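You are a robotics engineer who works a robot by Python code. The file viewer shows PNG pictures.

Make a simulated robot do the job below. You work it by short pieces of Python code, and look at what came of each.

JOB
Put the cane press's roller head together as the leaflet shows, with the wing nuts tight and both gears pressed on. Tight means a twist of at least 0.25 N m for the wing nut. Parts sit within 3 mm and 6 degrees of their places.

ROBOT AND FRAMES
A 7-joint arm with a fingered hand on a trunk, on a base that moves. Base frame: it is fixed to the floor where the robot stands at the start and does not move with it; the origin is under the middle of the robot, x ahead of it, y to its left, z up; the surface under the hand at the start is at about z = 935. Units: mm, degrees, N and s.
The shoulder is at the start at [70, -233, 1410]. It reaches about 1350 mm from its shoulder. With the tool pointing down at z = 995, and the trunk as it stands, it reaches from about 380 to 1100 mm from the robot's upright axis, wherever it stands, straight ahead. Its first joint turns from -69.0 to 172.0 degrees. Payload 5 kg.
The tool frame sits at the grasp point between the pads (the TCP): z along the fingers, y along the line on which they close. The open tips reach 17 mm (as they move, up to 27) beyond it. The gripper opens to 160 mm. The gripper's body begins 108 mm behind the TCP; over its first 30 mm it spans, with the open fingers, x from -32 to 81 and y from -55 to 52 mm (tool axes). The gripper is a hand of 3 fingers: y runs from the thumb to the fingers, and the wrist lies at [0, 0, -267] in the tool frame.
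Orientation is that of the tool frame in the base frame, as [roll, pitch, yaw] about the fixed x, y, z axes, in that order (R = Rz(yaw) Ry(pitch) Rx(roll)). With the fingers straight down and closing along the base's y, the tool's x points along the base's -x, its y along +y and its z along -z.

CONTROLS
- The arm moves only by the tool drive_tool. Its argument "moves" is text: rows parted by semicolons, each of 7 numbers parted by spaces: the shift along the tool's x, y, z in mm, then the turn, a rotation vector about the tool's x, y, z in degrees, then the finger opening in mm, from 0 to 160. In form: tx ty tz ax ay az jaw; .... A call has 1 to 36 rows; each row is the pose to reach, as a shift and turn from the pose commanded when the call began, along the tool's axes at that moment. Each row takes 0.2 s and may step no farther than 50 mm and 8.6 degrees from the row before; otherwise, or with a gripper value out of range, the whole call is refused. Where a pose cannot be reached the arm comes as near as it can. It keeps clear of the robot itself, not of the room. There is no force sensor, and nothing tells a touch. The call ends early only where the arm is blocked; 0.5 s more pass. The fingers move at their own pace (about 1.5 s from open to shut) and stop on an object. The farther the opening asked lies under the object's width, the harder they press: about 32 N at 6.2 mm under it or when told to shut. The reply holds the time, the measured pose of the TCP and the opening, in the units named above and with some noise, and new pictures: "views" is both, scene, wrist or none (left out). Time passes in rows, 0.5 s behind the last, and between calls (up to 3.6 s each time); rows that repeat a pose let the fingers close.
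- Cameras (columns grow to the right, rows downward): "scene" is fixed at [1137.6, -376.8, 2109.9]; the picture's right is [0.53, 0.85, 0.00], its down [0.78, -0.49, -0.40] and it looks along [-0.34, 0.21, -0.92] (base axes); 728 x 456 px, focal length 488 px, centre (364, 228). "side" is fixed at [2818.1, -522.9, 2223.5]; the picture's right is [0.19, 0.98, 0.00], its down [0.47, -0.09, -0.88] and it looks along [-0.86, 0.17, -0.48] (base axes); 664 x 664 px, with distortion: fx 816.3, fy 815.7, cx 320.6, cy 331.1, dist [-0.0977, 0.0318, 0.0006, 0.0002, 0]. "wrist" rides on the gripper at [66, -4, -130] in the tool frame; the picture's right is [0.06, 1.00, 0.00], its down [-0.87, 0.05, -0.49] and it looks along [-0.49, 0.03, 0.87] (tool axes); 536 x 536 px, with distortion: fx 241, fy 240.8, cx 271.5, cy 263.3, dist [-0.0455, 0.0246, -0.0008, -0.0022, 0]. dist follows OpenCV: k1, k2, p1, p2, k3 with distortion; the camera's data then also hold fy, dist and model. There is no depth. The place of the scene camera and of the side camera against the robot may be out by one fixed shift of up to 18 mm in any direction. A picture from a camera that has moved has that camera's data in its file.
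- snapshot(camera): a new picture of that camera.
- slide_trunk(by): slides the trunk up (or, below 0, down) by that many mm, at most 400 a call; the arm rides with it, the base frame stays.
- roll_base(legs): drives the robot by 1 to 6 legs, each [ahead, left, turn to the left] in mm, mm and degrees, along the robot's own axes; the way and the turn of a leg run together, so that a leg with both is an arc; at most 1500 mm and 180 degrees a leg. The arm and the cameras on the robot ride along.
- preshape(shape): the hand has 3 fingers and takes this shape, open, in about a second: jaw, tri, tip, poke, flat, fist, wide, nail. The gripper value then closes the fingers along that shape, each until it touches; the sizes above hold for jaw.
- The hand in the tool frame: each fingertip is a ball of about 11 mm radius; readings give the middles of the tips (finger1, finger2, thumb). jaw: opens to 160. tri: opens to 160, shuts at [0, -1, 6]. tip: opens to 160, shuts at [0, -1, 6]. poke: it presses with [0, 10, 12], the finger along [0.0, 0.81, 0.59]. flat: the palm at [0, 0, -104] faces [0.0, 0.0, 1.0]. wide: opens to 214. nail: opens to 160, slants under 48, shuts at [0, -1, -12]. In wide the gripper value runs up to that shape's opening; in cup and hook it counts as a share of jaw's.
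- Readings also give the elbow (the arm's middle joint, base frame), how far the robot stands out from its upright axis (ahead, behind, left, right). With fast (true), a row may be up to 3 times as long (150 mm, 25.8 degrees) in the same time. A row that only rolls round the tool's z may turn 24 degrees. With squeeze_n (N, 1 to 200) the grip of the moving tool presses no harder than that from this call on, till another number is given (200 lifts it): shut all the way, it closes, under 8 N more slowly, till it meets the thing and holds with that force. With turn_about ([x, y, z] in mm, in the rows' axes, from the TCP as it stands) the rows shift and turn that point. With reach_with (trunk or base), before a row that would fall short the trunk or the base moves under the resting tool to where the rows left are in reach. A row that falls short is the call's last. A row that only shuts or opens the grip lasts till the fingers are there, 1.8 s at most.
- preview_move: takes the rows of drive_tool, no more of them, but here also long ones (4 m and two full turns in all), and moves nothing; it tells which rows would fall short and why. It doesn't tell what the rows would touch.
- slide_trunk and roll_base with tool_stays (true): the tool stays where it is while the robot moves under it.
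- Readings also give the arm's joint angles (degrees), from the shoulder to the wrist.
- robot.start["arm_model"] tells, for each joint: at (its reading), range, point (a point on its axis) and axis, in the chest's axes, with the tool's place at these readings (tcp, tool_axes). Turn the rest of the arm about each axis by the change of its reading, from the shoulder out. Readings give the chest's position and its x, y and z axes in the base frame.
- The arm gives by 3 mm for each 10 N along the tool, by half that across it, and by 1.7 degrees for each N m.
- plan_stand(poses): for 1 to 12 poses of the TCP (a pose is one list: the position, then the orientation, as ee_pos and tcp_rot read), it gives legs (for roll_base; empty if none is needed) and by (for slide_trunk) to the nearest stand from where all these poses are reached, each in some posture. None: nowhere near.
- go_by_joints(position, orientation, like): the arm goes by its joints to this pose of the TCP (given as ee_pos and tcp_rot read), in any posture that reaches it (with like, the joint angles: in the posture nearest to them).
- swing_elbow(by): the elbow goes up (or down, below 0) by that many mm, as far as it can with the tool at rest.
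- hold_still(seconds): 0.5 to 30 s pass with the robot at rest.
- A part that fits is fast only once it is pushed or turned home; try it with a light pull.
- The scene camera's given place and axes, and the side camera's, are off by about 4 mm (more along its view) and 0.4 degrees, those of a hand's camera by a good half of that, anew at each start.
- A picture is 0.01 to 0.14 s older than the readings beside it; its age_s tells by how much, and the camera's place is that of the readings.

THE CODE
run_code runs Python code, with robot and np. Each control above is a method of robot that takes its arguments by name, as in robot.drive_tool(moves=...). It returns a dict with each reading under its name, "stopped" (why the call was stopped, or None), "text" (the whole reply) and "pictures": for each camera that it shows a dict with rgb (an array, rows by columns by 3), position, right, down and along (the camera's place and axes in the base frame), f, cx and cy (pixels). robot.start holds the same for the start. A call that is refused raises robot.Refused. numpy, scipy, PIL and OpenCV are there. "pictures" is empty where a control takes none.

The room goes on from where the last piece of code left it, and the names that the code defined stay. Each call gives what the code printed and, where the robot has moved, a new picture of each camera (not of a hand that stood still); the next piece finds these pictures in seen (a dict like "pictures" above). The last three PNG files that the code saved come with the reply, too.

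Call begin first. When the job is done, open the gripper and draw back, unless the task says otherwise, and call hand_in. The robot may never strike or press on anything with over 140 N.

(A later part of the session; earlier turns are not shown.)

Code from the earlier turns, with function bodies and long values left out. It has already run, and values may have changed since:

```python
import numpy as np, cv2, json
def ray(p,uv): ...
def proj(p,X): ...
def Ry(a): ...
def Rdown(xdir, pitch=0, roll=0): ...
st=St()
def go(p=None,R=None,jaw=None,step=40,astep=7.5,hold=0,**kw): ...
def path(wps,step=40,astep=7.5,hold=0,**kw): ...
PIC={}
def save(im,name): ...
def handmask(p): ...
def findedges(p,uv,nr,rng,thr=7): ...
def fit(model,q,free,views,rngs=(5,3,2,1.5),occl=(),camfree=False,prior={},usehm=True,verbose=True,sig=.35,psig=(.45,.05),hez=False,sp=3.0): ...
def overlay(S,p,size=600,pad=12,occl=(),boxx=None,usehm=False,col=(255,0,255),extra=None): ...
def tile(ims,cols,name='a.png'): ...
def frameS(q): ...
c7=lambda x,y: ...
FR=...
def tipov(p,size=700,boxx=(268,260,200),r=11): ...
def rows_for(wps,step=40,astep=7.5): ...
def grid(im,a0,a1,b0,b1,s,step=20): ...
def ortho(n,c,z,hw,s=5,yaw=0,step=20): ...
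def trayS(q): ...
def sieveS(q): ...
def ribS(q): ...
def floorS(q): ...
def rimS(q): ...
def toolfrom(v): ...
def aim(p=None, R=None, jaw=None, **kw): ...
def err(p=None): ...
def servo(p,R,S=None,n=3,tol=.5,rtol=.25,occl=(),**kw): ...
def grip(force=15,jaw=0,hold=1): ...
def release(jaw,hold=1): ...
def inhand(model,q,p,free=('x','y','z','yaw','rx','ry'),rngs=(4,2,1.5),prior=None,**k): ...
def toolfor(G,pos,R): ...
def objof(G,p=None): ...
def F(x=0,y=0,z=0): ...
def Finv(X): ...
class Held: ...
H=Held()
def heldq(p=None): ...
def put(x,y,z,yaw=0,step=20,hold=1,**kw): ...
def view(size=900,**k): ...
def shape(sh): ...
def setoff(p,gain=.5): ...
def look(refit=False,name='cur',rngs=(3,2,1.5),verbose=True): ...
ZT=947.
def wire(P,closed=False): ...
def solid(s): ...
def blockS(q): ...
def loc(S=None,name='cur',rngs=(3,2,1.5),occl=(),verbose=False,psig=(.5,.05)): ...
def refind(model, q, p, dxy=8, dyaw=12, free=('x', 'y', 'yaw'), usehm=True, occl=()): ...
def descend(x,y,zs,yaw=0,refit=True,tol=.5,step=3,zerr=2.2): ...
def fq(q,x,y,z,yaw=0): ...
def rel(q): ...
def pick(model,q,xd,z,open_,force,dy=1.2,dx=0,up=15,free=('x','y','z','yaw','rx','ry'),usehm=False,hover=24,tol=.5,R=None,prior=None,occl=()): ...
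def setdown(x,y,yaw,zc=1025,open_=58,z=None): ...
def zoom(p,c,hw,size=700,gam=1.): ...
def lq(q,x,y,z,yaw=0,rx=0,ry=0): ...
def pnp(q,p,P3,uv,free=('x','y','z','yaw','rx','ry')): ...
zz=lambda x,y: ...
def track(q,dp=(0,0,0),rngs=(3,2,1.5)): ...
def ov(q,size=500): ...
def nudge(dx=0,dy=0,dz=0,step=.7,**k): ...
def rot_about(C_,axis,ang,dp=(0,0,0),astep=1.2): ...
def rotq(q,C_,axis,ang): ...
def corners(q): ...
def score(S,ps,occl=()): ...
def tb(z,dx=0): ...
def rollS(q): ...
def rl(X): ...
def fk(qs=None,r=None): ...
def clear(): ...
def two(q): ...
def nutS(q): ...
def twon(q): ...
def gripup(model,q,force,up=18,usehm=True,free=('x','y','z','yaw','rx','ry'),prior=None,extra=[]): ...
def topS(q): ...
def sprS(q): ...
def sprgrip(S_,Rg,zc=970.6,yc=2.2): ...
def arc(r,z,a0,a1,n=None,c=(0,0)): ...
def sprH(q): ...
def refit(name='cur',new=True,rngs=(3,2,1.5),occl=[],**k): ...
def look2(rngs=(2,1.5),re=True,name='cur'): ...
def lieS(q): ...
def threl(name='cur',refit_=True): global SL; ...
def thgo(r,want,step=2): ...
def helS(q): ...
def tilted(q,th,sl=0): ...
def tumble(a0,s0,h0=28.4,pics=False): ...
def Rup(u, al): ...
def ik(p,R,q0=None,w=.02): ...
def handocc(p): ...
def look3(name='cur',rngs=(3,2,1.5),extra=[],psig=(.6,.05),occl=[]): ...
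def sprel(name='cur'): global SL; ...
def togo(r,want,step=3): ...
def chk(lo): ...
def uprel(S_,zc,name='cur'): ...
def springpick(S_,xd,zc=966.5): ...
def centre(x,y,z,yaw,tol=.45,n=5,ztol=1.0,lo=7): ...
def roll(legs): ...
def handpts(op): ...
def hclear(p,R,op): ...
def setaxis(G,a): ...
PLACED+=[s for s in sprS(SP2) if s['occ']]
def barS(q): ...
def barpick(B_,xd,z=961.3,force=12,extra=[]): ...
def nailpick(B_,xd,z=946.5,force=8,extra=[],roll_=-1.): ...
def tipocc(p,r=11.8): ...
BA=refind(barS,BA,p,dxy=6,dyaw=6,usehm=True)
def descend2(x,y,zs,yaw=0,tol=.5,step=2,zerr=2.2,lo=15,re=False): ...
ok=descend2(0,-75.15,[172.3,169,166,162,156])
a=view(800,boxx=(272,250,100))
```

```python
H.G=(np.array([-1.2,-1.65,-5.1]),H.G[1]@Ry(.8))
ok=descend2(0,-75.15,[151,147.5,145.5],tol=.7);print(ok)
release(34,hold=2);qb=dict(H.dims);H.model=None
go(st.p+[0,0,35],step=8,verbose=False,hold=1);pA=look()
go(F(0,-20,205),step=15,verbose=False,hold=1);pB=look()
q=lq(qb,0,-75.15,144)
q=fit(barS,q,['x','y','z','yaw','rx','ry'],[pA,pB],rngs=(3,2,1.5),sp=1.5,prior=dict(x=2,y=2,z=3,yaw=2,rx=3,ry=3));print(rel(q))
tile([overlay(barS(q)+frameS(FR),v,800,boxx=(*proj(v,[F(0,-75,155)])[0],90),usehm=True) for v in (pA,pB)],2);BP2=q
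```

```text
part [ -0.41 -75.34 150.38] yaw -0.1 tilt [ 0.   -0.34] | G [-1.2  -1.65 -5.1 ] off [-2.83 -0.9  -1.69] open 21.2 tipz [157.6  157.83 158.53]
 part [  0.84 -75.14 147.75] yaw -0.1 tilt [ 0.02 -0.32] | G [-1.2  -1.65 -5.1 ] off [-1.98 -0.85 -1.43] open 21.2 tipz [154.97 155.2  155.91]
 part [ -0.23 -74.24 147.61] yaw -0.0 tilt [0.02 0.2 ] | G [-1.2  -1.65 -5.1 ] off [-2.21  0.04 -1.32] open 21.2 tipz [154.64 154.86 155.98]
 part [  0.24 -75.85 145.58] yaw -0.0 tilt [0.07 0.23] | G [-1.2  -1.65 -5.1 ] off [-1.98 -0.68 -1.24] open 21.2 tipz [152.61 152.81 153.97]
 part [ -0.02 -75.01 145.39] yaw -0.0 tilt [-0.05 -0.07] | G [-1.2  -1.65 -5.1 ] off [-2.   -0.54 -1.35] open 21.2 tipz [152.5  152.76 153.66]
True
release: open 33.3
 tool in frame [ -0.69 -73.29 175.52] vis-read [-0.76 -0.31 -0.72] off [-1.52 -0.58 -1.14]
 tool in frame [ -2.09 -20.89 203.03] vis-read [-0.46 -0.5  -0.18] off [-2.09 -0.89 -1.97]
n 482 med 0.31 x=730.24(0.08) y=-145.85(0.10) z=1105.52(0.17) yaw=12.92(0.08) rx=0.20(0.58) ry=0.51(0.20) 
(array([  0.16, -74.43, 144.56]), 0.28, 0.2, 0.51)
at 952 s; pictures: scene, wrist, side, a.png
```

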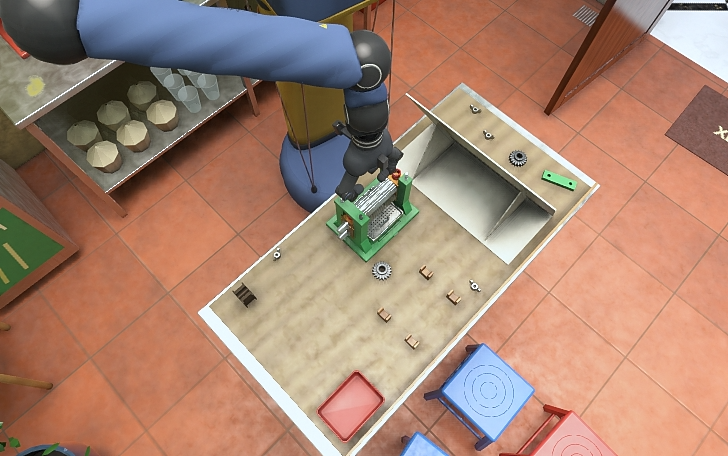

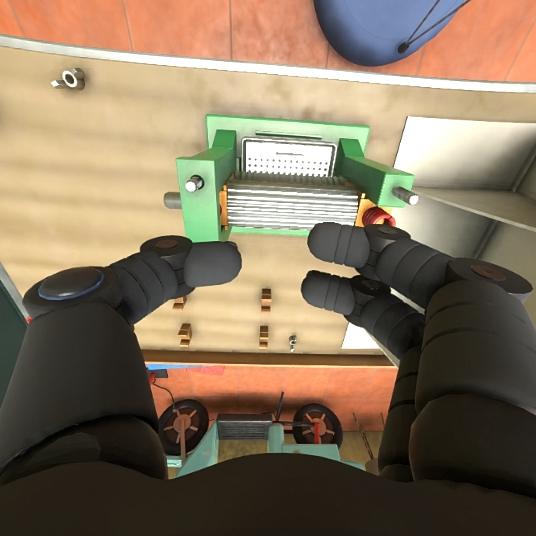

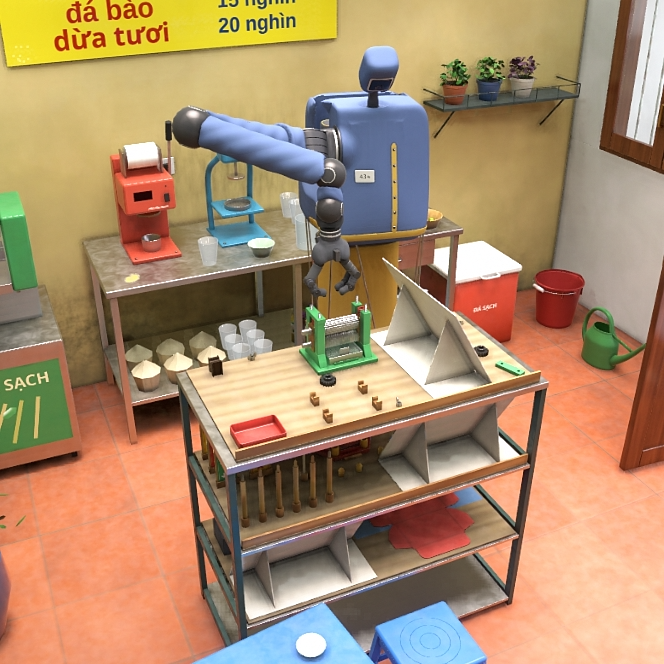

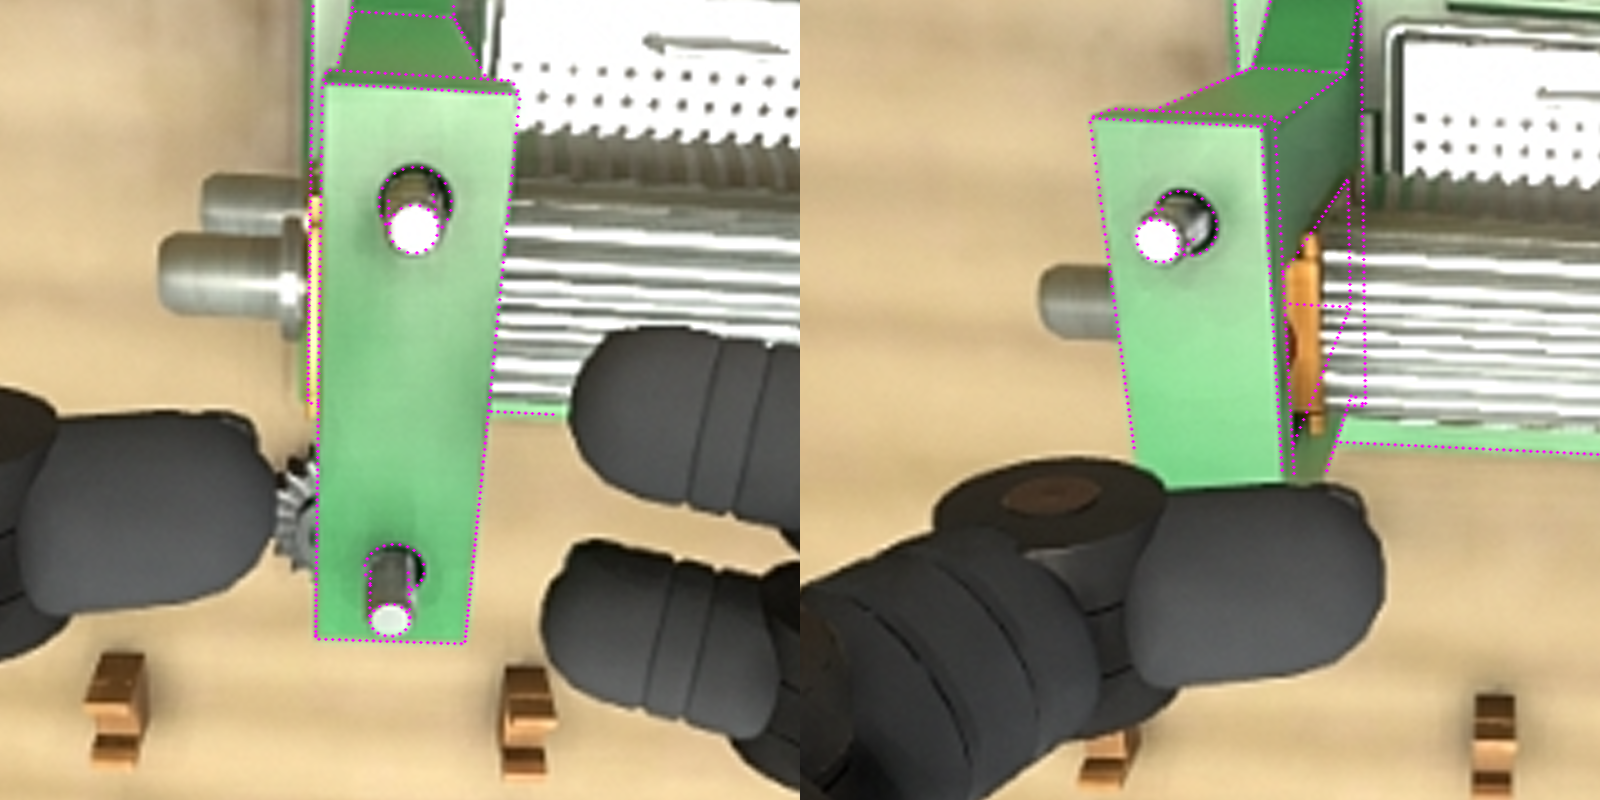

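```python
BP2=lq(BP2,0.16,-74.43,144.5,0.28);PLACED+=[s for s in barS(BP2) if s['occ']]
def ontoolx(p,uv,x):
    pt,Rt=p['tool'];o,d=ray(p,uv);o=Rt.T@(o-pt);d=Rt.T@d;return o+d*(x-o[0])/d[0]
p=PIC['cur']
for nm,uv,x in (('thumb hub',(166,244),11),('thumb knuckle',(72,286),15),('f1 hub',(387,232),25),('f1 knuckle',(477,270),29)): print(nm,ontoolx(p,uv,x))
p=PIC['V6']
for nm,uv,x in (('jaw thumb hub',(186,245),11),('thumb knuckle',(98,277),15),('f1 hub',(373,226),25),('f1 knuckle',(446,264),29)): print(nm,ontoolx(p,uv,x))
go([720,0,1300],Rdown(200),jaw=37,step=35,verbose=False)
go([890,410,1300],Rdown(212),step=40,verbose=False);clear()
go([892,412,1060],step=30,verbose=False,hold=1);clear();p=loc(None,'A4')
save(ortho(p,(895,405),958,90,s=5,step=20),'a.png')
```

```text
thumb hub [ 11.   -53.71 -19.29]
thumb knuckle [ 15.   -67.89 -62.74]
f1 hub [ 25.    52.98 -22.03]
f1 knuckle [ 29.    64.65 -62.45]
jaw thumb hub [ 11.   -43.79 -19.22]
thumb knuckle [ 15.   -63.03 -56.72]
f1 hub [ 25.    48.85 -14.79]
f1 knuckle [ 29.    56.14 -59.39]
axis-to-leaflet (upper,fore,w1,w2) [434, 477, 427, 383] q [123.9, -9.8, -120.6, 67.6, -68.7, 44.1, 44.7] elbow [595.0, 73.3, 1719.7]
axis-to-leaflet (upper,fore,w1,w2) [340, 301, 269, 242] q [108.2, -9.7, -123.8, 70.5, -60.0, 28.3, 50.6] elbow [657.0, 69.9, 1579.5]
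at 960 s; pictures: scene, wrist, side, a.png
```

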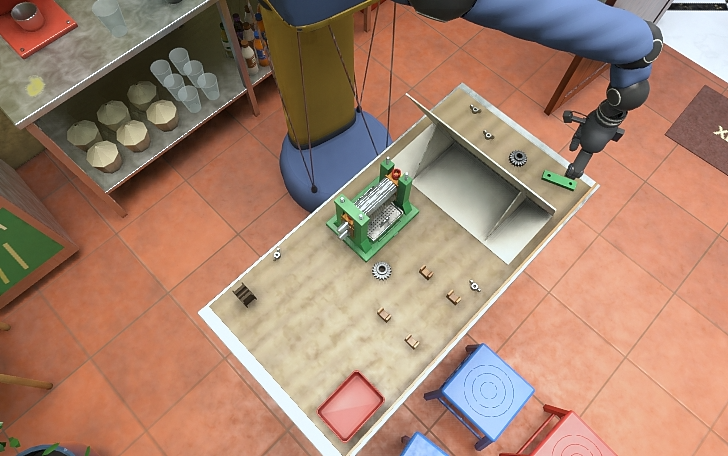

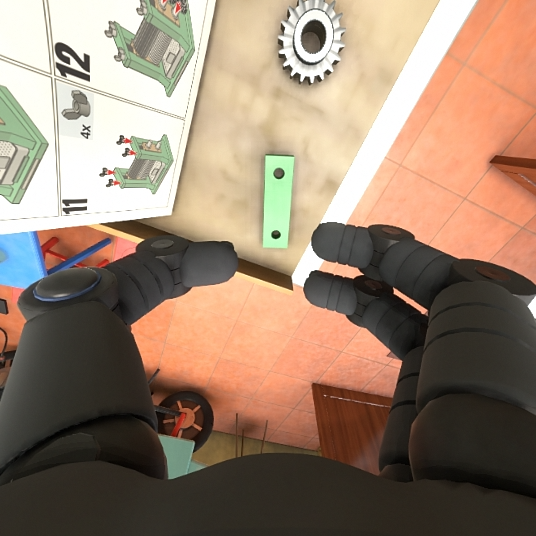

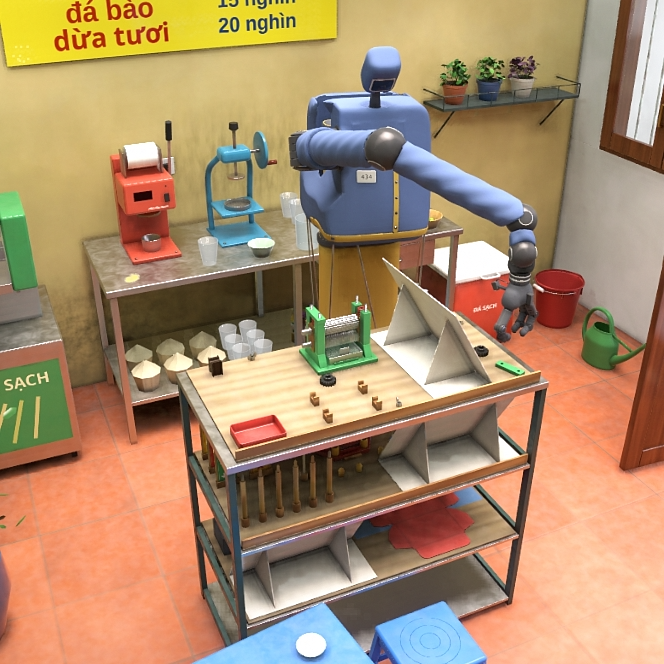

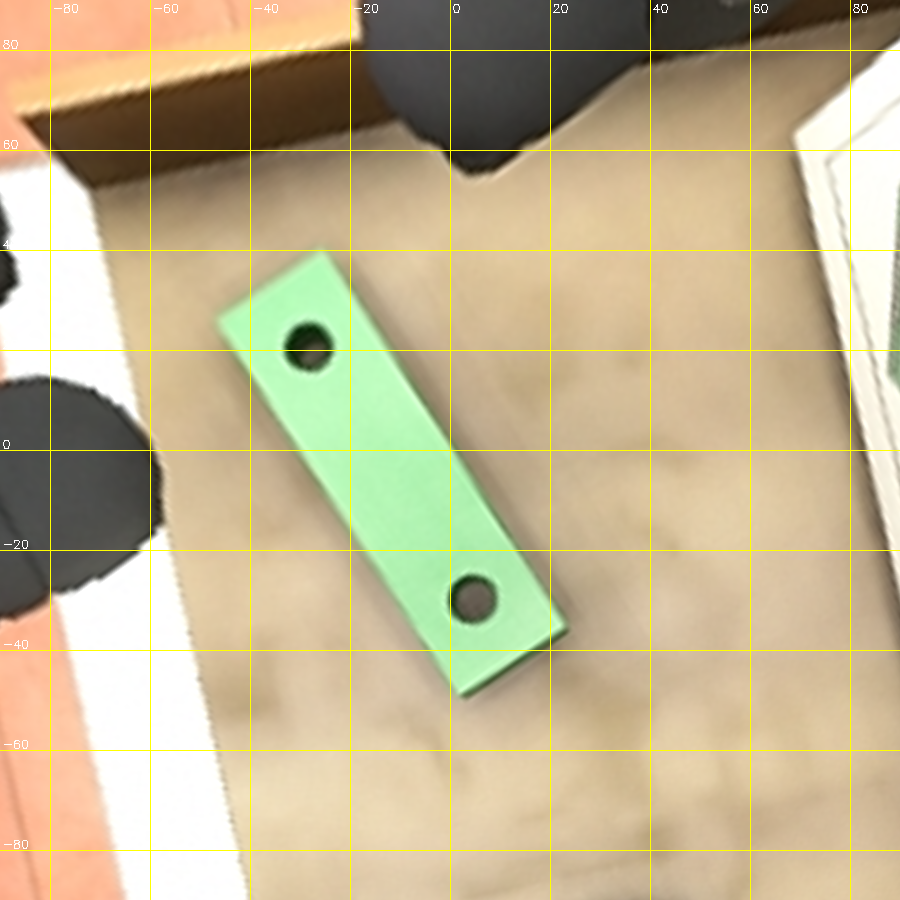

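```python
BB=dict(BA,x=890.5,y=416.8,yaw=33.0)
BB=fit(barS,BB,['x','y','yaw'],[p],rngs=(4,2,1.5),sp=2)
xd=180+BB['yaw'];Rg=Rdown(xd,0,-1.8);MAP=barS(BB);pg=np.array([BB['x'],BB['y'],947])+Rdown(xd)[:,1]*1.5
offs=[]
for dz,s_ in ((35,25),(14,8),(7,4),(3,3)):
    aim(pg+[0,0,dz],Rg,verbose=False,hold=1,step=s_);p=loc(MAP,psig=(1.5,.06));print(err(),'off z',st.off[2]);offs.append(st.off[2])
st.off[2]=np.mean(offs[1:]);aim(pg+[0,0,-1],Rg,verbose=False,hold=1,step=2);p=loc(MAP,psig=(1.5,.06));print(err())
for i in range(4):
    go(st.p-[0,0,2.4 if i==0 else 1.2],verbose=False,hold=1,step=1.5)
    p=loc(MAP,psig=(1.5,.06));pt,Rt=p['tool'];tb_=958-(p['tips']@Rt.T+pt)[:,2];print('cmd %.1f vis %.1f'%(st.p[2],pt[2]),'tip below top',tb_)
    if pt[2]<943.4 or st.off[2]-np.mean(offs[1:])>2.5: break
grip(14)
p=loc(None);H.model=barS;H.dims=dict(BB);H.free=('x','y','z','yaw','rx','ry');H.usehm=True
_,H.G=inhand(barS,BB,p,H.free,prior=H.prior,verbose=False);print(H.G[0])
go(st.p+[0,0,9],step=1.5,verbose=False);chk(15);refit(verbose=False)
for i in range(2):
    P0=st.p.copy();path([(P0+[0,0,5],),(P0+[-15,-5,5],),(P0+[0,0,0],)],step=20,verbose=False,hold=6);chk(17);refit(verbose=False)
save(overlay(barS(heldq()),'cur',900,pad=15,occl=tipocc(PIC['cur'])),'a.png')
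```

```text
n 144 med 0.21 x=890.44(0.09) y=416.84(0.08) yaw=32.87(0.15) 
[ 1.21  0.81  0.33 -0.24  0.05 -0.09] off z 0.7075717567690845
[-0.69 -0.39 -0.61 -0.22 -0.04 -0.08] off z 0.10251599403727596
[ 0.67 -0.19 -0.96  0.15  0.44 -0.09] off z -0.8536894478093018
[-0.76  0.28 -0.    0.32 -0.27 -0.09] off z -0.8568954869450636
[ 0.69  0.18 -0.85  0.08  0.04  0.22]
cmd 944.1 vis 943.4 tip below top [1.4  2.35 3.28]
cmd 942.9 vis 942.9 tip below top [2.02 2.96 2.68]
grip: open 20.9 tips [ 14.2  19.5 -12.2 -14.8  20.1 -12.4   0.2 -23.9 -13.7] pos err [ 0.83 -1.87 -0.04]
[ 0.07 -1.68 -4.82]
G [-0.21 -1.68 -4.16] axis [-0.    0.03 -1.  ] open 20.6 [[14.2, 19.5, -12.2], [-14.8, 20.1, -12.4], [0.2, -23.9, -13.7]]
G [-0.27 -1.69 -4.06] axis [ 0.    0.03 -1.  ] open 20.6 [[14.2, 19.5, -12.2], [-14.8, 20.1, -12.4], [0.2, -23.9, -13.7]]
G [-0.29 -1.69 -4.  ] axis [ 0.    0.03 -1.  ] open 20.6 [[14.2, 19.5, -12.2], [-14.8, 20.1, -12.4], [0.2, -23.9, -13.7]]
at 973 s; pictures: scene, wrist, side, a.png
```

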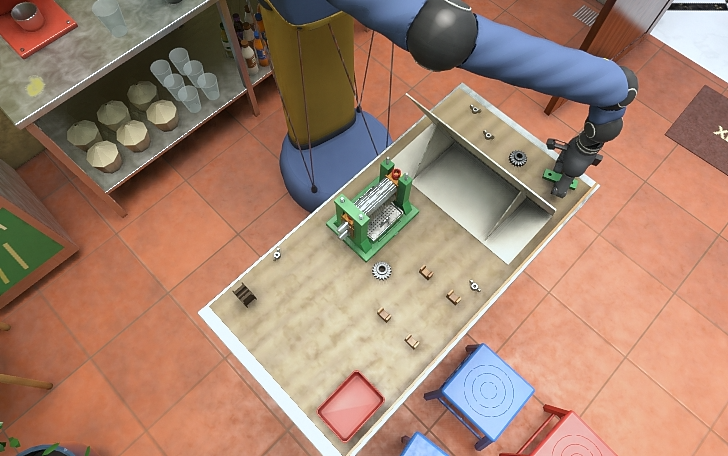

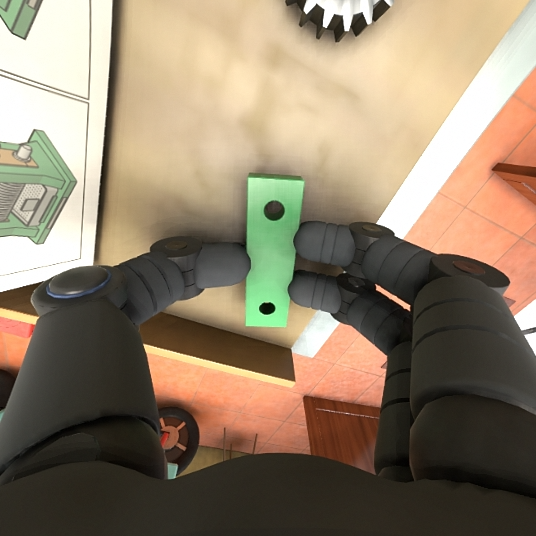

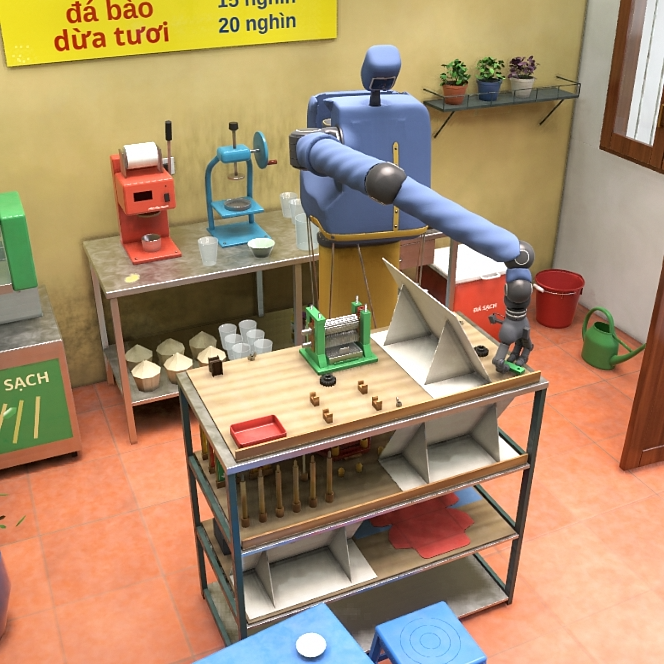

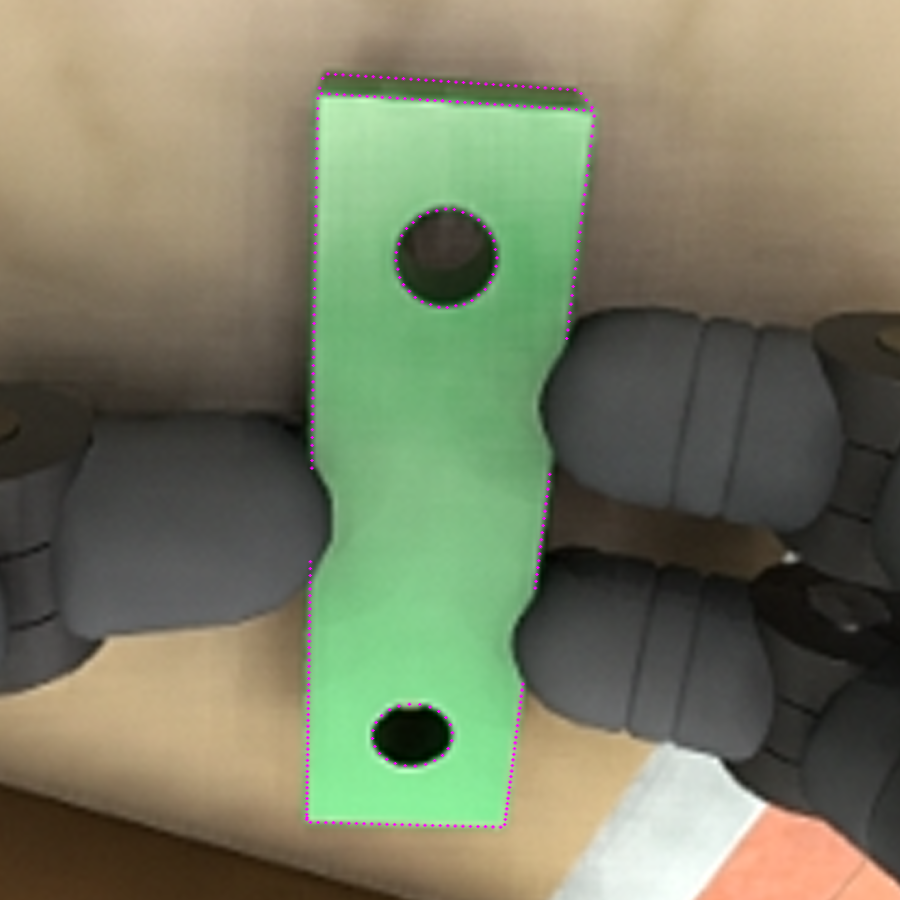

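```python
import inspect
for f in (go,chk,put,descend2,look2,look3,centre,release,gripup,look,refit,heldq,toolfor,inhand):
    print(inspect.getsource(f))
print(st())
```

```text
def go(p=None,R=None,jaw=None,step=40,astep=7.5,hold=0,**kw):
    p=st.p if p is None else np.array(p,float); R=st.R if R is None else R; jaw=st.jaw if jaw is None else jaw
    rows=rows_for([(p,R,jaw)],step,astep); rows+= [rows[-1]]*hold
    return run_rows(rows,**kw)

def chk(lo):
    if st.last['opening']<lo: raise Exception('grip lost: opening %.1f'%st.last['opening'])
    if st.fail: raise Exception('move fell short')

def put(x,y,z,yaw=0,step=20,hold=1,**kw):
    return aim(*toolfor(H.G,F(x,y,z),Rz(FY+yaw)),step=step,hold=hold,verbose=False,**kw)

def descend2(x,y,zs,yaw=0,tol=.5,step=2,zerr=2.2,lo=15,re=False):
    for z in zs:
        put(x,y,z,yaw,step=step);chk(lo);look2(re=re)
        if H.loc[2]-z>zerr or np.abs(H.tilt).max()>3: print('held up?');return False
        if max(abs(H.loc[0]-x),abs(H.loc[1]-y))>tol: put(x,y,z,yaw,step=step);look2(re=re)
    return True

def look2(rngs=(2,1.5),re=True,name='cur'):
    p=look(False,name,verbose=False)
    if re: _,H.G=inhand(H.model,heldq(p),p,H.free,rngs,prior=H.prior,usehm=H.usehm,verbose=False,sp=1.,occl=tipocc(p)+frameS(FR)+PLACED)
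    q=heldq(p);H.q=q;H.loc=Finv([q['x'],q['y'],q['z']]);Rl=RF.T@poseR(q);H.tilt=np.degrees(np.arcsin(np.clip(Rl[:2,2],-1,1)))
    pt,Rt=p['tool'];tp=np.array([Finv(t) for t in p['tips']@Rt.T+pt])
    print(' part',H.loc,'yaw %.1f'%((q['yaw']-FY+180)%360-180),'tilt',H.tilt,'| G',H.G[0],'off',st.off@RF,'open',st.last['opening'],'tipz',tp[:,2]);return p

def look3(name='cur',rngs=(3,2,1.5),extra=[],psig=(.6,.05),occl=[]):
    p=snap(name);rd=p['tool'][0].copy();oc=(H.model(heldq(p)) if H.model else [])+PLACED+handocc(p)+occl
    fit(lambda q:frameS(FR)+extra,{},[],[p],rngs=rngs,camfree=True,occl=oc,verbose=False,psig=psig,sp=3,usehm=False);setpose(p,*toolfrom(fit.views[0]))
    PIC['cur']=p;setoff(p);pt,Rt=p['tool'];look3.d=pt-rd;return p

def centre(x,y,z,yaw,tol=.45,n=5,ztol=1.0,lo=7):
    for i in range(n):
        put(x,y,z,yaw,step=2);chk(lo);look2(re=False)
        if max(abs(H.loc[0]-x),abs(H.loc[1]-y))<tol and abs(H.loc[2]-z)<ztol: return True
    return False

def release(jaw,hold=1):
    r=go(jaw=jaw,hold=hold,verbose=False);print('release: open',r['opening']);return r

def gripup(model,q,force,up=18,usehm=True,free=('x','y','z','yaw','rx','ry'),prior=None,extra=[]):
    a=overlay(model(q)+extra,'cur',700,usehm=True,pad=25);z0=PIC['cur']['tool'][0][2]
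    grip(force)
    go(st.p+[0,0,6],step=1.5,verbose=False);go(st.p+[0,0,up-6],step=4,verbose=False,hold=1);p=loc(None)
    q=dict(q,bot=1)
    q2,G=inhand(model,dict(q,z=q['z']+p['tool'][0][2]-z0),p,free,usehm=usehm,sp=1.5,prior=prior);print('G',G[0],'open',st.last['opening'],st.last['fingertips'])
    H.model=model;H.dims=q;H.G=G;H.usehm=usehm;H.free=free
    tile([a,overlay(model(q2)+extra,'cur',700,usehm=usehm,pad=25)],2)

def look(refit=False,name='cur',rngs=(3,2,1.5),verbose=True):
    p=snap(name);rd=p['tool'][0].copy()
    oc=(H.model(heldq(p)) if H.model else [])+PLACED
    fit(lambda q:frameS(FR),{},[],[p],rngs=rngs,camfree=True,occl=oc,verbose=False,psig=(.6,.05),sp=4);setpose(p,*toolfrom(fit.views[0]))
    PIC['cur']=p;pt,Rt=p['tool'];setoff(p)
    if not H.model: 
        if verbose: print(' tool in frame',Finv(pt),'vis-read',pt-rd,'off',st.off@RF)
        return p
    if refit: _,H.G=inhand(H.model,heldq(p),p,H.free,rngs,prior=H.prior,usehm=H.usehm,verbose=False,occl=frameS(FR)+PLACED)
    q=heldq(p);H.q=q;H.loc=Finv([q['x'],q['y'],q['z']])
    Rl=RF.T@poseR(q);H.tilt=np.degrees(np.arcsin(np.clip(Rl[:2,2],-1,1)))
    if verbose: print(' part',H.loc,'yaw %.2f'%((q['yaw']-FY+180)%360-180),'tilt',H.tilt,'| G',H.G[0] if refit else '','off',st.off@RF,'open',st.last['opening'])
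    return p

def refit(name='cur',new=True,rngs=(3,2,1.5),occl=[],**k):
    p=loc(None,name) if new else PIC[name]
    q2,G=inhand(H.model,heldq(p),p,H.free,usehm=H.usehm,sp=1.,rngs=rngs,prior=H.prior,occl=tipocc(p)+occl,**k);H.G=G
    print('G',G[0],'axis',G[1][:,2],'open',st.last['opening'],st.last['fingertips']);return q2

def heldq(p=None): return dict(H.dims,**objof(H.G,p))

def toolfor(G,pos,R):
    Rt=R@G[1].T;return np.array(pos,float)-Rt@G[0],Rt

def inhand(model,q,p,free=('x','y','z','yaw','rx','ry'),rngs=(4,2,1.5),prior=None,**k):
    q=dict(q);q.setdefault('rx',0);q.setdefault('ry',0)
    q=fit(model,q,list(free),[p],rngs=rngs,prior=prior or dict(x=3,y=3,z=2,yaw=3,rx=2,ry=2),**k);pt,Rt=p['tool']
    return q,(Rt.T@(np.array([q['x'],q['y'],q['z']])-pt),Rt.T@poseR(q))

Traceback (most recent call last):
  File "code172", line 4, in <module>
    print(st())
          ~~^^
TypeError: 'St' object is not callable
at 973 s; pictures: none, as the robot has not moved
```

```python
print(st.p,st.jaw,st.last['opening'],st.last['fingertips'])
robot.hold_still(seconds=3)
q=refit()
tile([overlay(H.model(q),'cur',800,usehm=True,pad=25)],1)
```

```text
[889.67 417.37 951.94] 0 20.6 [[14.2, 19.5, -12.2], [-14.8, 20.1, -12.4], [0.2, -23.9, -13.7]]
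n 399 med 0.30 x=891.72(0.09) y=415.42(0.11) z=954.89(0.19) yaw=32.79(0.05) rx=0.21(0.57) ry=-0.17(0.18) 
G [-0.28 -1.69 -4.02] axis [ 0.    0.03 -1.  ] open 20.6 [[14.2, 19.5, -12.2], [-14.8, 20.1, -12.4], [0.2, -23.9, -13.7]]
at 976 s; pictures: scene, wrist, side, a.png
```

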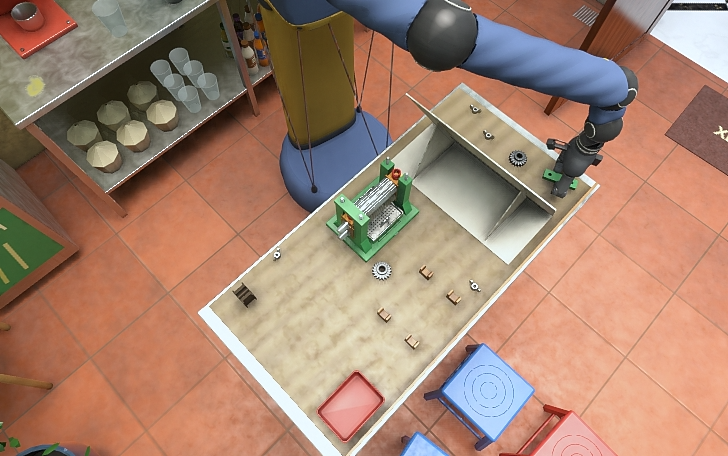

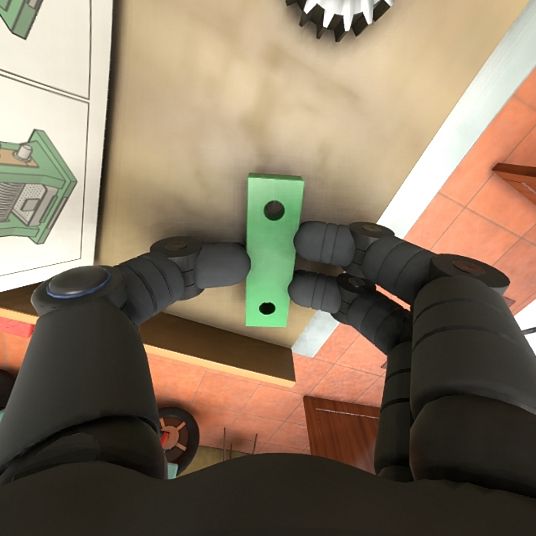

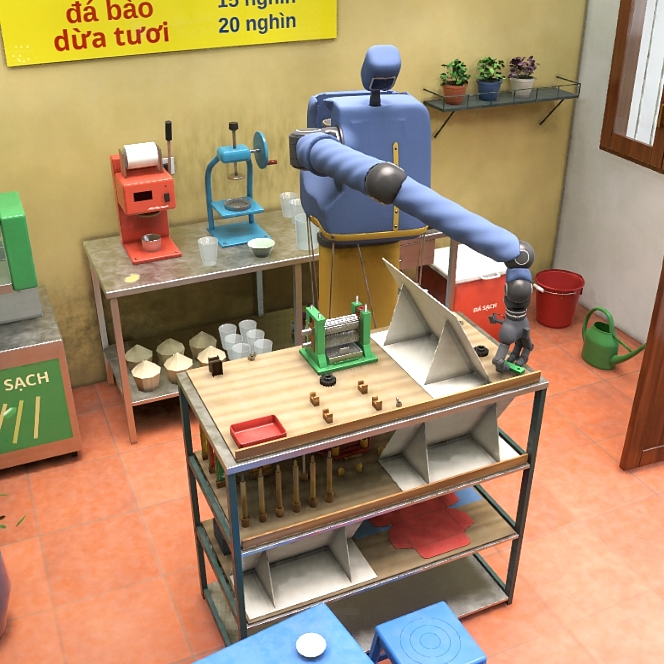

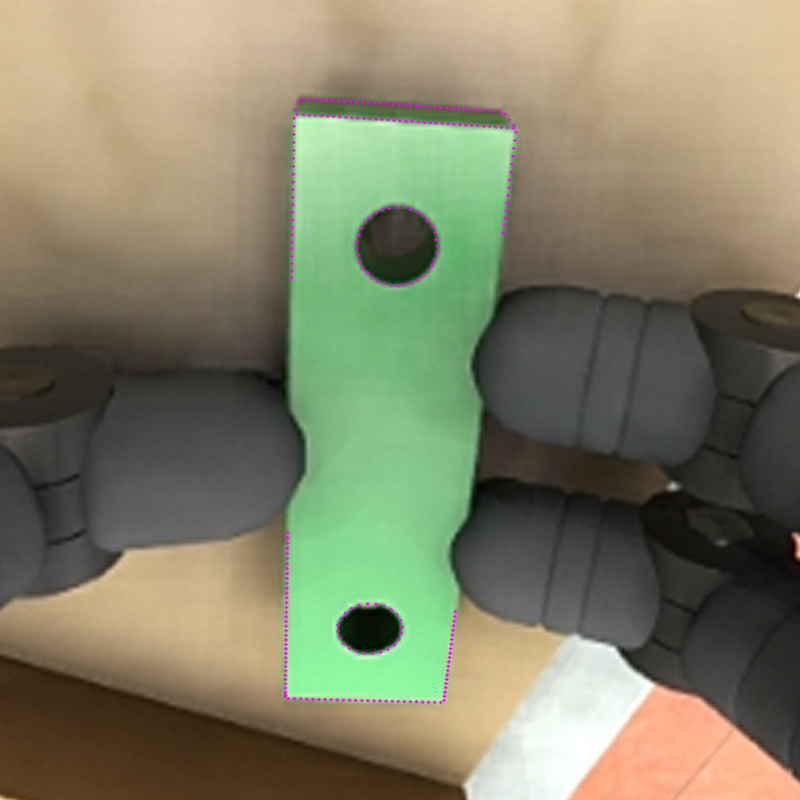

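```python
p0=st.p.copy()
for i in range(3):
    path([(p0+[-8,-4,14],st.R,st.jaw),(p0,st.R,st.jaw),(p0+[-8,-4,14],st.R,st.jaw),(p0,st.R,st.jaw)],step=20,verbose=False);chk(17)
    q=refit()
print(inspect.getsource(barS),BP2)
```

```text
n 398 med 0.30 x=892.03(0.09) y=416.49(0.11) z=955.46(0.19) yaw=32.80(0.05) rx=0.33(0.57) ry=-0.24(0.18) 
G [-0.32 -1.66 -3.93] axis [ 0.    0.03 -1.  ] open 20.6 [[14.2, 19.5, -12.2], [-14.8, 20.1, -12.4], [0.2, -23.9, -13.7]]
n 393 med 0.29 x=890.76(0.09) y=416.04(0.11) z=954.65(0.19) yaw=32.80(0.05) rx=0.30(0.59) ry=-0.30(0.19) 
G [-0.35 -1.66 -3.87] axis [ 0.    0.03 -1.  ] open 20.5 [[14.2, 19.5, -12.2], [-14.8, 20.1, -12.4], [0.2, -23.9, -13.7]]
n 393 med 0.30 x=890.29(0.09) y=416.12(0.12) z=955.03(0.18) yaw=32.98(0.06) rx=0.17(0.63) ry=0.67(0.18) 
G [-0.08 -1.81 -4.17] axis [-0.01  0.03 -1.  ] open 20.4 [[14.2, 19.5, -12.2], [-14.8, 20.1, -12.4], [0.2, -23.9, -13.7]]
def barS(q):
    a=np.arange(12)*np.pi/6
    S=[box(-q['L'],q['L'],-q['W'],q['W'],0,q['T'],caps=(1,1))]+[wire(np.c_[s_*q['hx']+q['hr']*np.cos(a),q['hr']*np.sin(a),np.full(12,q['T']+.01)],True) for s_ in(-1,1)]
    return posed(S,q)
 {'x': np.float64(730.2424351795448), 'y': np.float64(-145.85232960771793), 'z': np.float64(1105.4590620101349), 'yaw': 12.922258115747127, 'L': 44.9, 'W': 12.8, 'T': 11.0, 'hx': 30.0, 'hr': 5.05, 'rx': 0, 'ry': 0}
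at 980 s; pictures: scene, wrist, side
```

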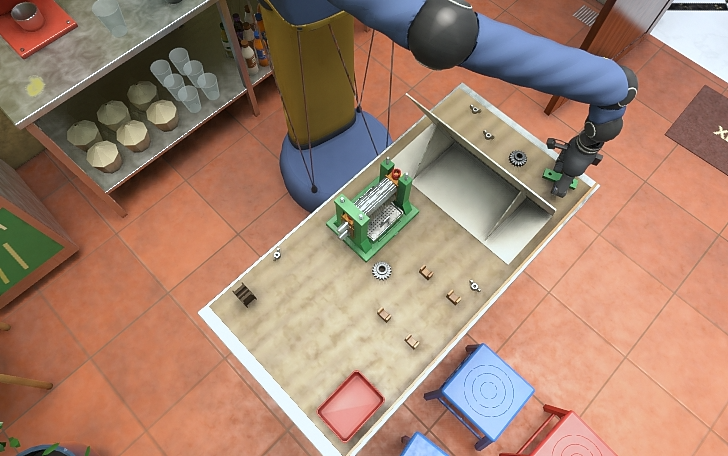

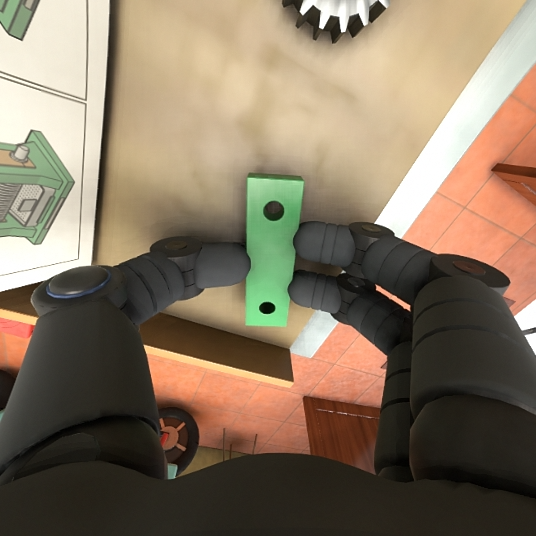

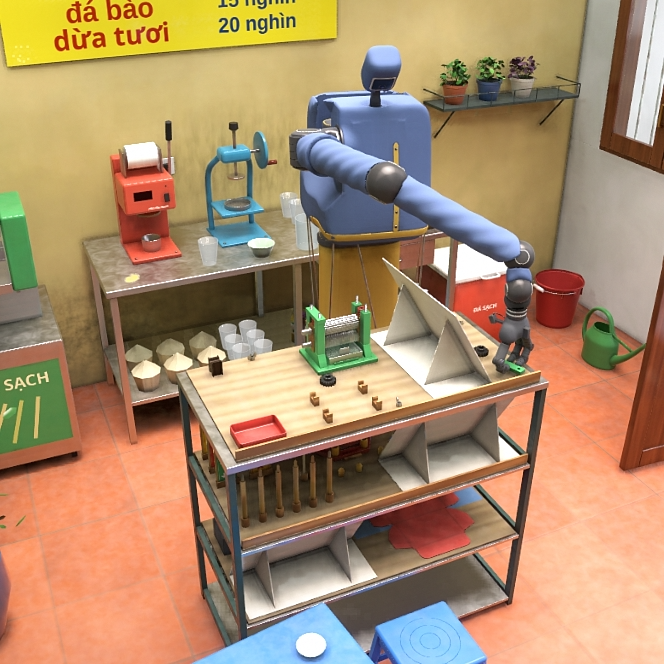

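```python
for i in range(2):
    q=refit()
r=robot.hold_still(seconds=30);st.last=r;print(r['opening'],r['fingertips'])
for i in range(2):
    q=refit()
```

```text
n 391 med 0.30 x=890.30(0.09) y=416.10(0.12) z=955.04(0.18) yaw=32.98(0.06) rx=0.08(0.63) ry=0.69(0.18) 
G [-0.08 -1.83 -4.18] axis [-0.01  0.03 -1.  ] open 20.4 [[14.2, 19.5, -12.2], [-14.8, 20.1, -12.4], [0.2, -23.9, -13.7]]
n 390 med 0.31 x=890.29(0.09) y=416.12(0.12) z=955.03(0.19) yaw=32.98(0.06) rx=0.17(0.64) ry=0.69(0.18) 
G [-0.09 -1.81 -4.17] axis [-0.01  0.03 -1.  ] open 20.4 [[14.2, 19.5, -12.2], [-14.8, 20.1, -12.4], [0.2, -23.9, -13.7]]
20.3 [[14.2, 19.5, -12.2], [-14.8, 20.1, -12.4], [-0.4, -24.2, -13.4]]
n 390 med 0.29 x=889.94(0.09) y=415.98(0.11) z=955.99(0.19) yaw=33.02(0.05) rx=0.69(0.61) ry=0.13(0.18) 
G [-0.21 -1.72 -3.98] axis [-0.    0.02 -1.  ] open 20.3 [[14.2, 19.5, -12.2], [-14.8, 20.1, -12.4], [-0.4, -24.2, -13.4]]
n 391 med 0.28 x=889.94(0.09) y=415.99(0.11) z=955.97(0.19) yaw=33.01(0.05) rx=0.75(0.61) ry=0.12(0.18) 
G [-0.22 -1.71 -3.96] axis [-0.    0.02 -1.  ] open 20.3 [[14.2, 19.5, -12.2], [-14.8, 20.1, -12.4], [-0.4, -24.2, -13.4]]
at 1010 s; pictures: scene, wrist, side
```

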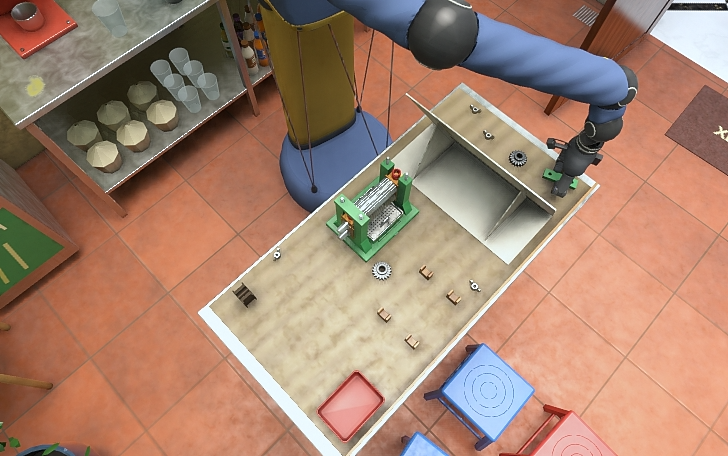

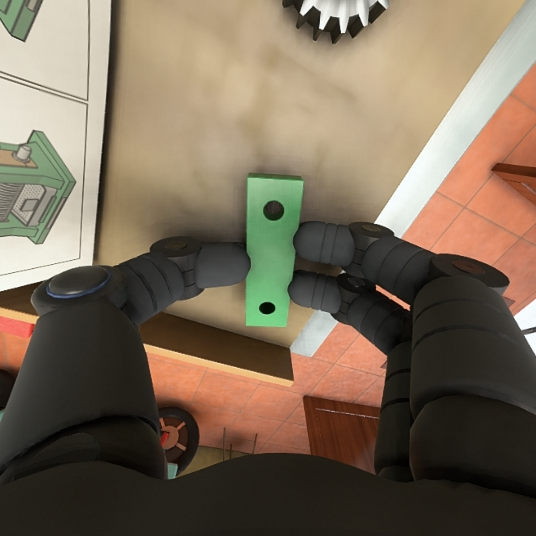

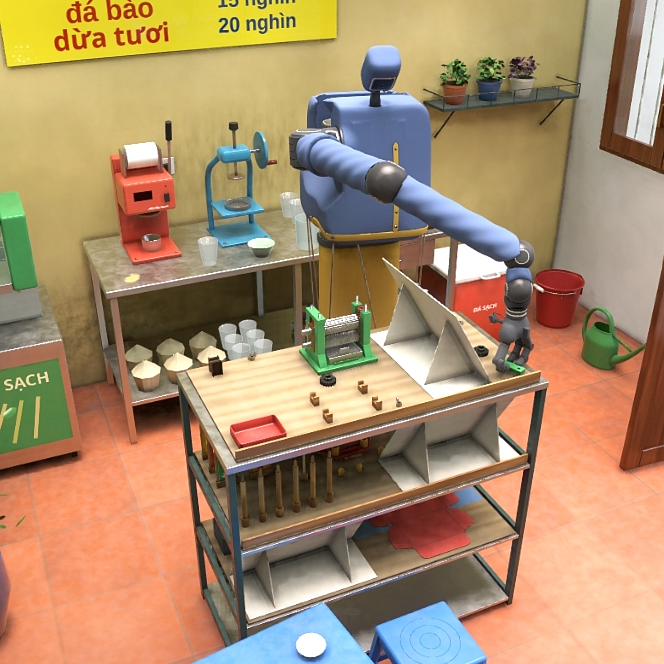

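```python
p0=st.p.copy();print(p0,st.last['ee_pos'],heldq()['z'],ZT)
go(p0+[0,0,-7],step=2,verbose=False,hold=1);print(st.last['ee_pos'],st.p);q=refit()
for d in (2,2,1.5):
    go(st.p+[0,0,-d],step=1,verbose=False,hold=1);print(st.last['ee_pos'],st.p);q=refit()
go(p0,step=1.5,verbose=False,hold=1);q=refit()
```

```text
[889.67 417.37 951.94] [888.4, 416.9, 952.6] 955.9744806843909 947.0
[890.1, 418.2, 945.1] [889.67 417.37 944.94]
n 395 med 0.32 x=890.83(0.09) y=416.39(0.11) z=949.54(0.17) yaw=32.99(0.06) rx=0.88(0.65) ry=0.27(0.18) 
G [-0.06 -1.69 -4.2 ] axis [-0.01  0.02 -1.  ] open 20.3 [[14.2, 19.5, -12.2], [-14.8, 20.1, -12.4], [-0.4, -24.2, -13.4]]
[890.4, 418.7, 942.8] [889.67 417.37 942.94]
n 396 med 0.31 x=891.01(0.09) y=416.83(0.10) z=947.53(0.17) yaw=32.99(0.06) rx=0.62(0.61) ry=0.24(0.17) 
G [-0.08 -1.73 -4.33] axis [-0.    0.02 -1.  ] open 20.3 [[14.2, 19.5, -12.2], [-14.8, 20.1, -12.4], [-0.3, -24.1, -13.3]]
[890.0, 417.9, 943.1] [889.67 417.37 940.94]
n 411 med 0.31 x=890.42(0.08) y=416.38(0.11) z=947.13(0.16) yaw=33.05(0.05) rx=-0.62(0.61) ry=0.10(0.16) 
G [-0.07 -1.86 -4.72] axis [-0.    0.04 -1.  ] open 20.5 [[14.2, 19.5, -12.2], [-14.8, 20.1, -12.4], [-0.3, -24.1, -13.3]]
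[890.0, 417.8, 942.8] [889.67 417.37 939.44]
n 403 med 0.26 x=890.26(0.08) y=416.47(0.10) z=947.19(0.16) yaw=33.00(0.05) rx=0.40(0.59) ry=0.10(0.16) 
G [-0.06 -1.61 -5.1 ] axis [-0.    0.02 -1.  ] open 21.0 [[14.2, 19.5, -12.2], [-14.8, 20.1, -12.4], [-0.3, -24.1, -13.3]]
n 392 med 0.28 x=890.62(0.09) y=415.37(0.11) z=955.77(0.19) yaw=32.96(0.05) rx=0.97(0.57) ry=-0.12(0.18) 
G [-0.29 -1.75 -3.96] axis [ 0.    0.02 -1.  ] open 20.4 [[14.2, 19.5, -12.2], [-14.8, 20.1, -12.4], [0.4, -24.6, -12.8]]
at 1016 s; pictures: scene, wrist, side
```

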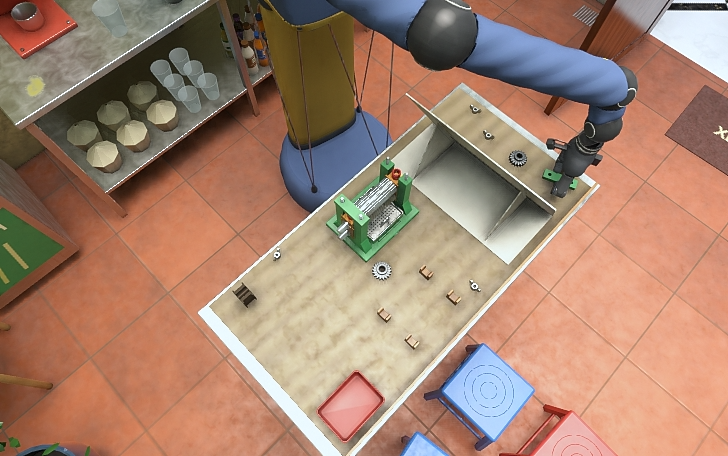

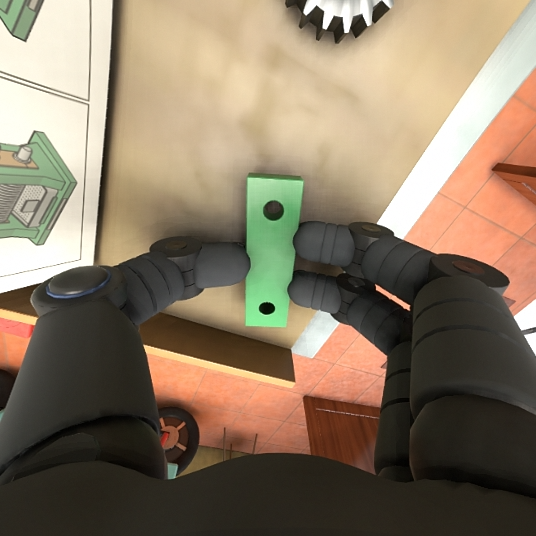

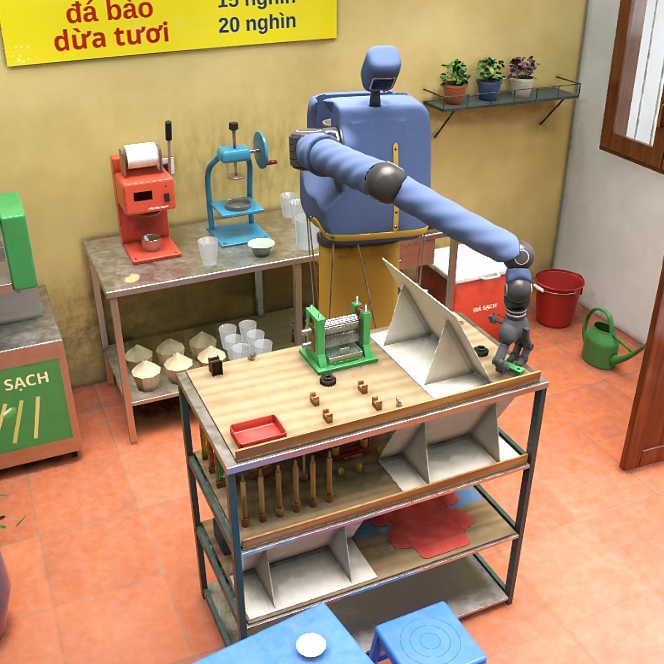

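```python
go(p0+[0,0,-8.5],step=2,verbose=False,hold=1)
release(31,hold=2);print(st.last['ee_pos'],st.last['fingertips'])
go(p0+[0,0,-12.7],step=1,verbose=False,hold=1);print(st.last['ee_pos'],st.p,st.last['fingertips'])
grip(14);print(st.last['ee_pos']);q=refit()
go(p0,step=1.5,verbose=False,hold=1);q=refit()
tile([overlay(H.model(q),'cur',800,usehm=True,pad=25)],1)
```

```text
release: open 30.0
[891.0, 417.2, 943.0] [[15.6, 25.0, -12.0], [-14.5, 25.3, -11.2], [-0.4, -30.3, -14.0]]
[890.4, 415.4, 942.6] [889.67 417.37 939.24] [[15.6, 25.0, -12.0], [-15.0, 24.6, -11.8], [0.6, -29.1, -13.6]]
grip: open 23.9 tips [ 14.6  19.5 -13.6 -15.3  19.5 -13.4  -0.1 -26.2 -15.2] pos err [ 1.83 -1.17  1.26]
[891.5, 416.2, 940.5]
n 409 med 0.35 x=892.42(0.09) y=414.29(0.10) z=947.17(0.17) yaw=32.29(0.05) rx=-0.26(0.60) ry=-0.03(0.17) 
G [ 0.4  -2.35 -6.3 ] axis [-0.    0.03 -1.  ] open 23.9 [[14.6, 19.5, -13.6], [-15.3, 19.5, -13.4], [-0.1, -26.2, -15.2]]
n 396 med 0.30 x=891.51(0.09) y=416.01(0.12) z=955.04(0.18) yaw=32.43(0.05) rx=0.20(0.61) ry=0.11(0.18) 
G [ 0.26 -2.15 -4.36] axis [-0.    0.03 -1.  ] open 19.8 [[15.2, 18.9, -11.9], [-14.5, 18.9, -11.9], [0.1, -23.6, -14.1]]
at 1023 s; pictures: scene, wrist, side, a.png
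```

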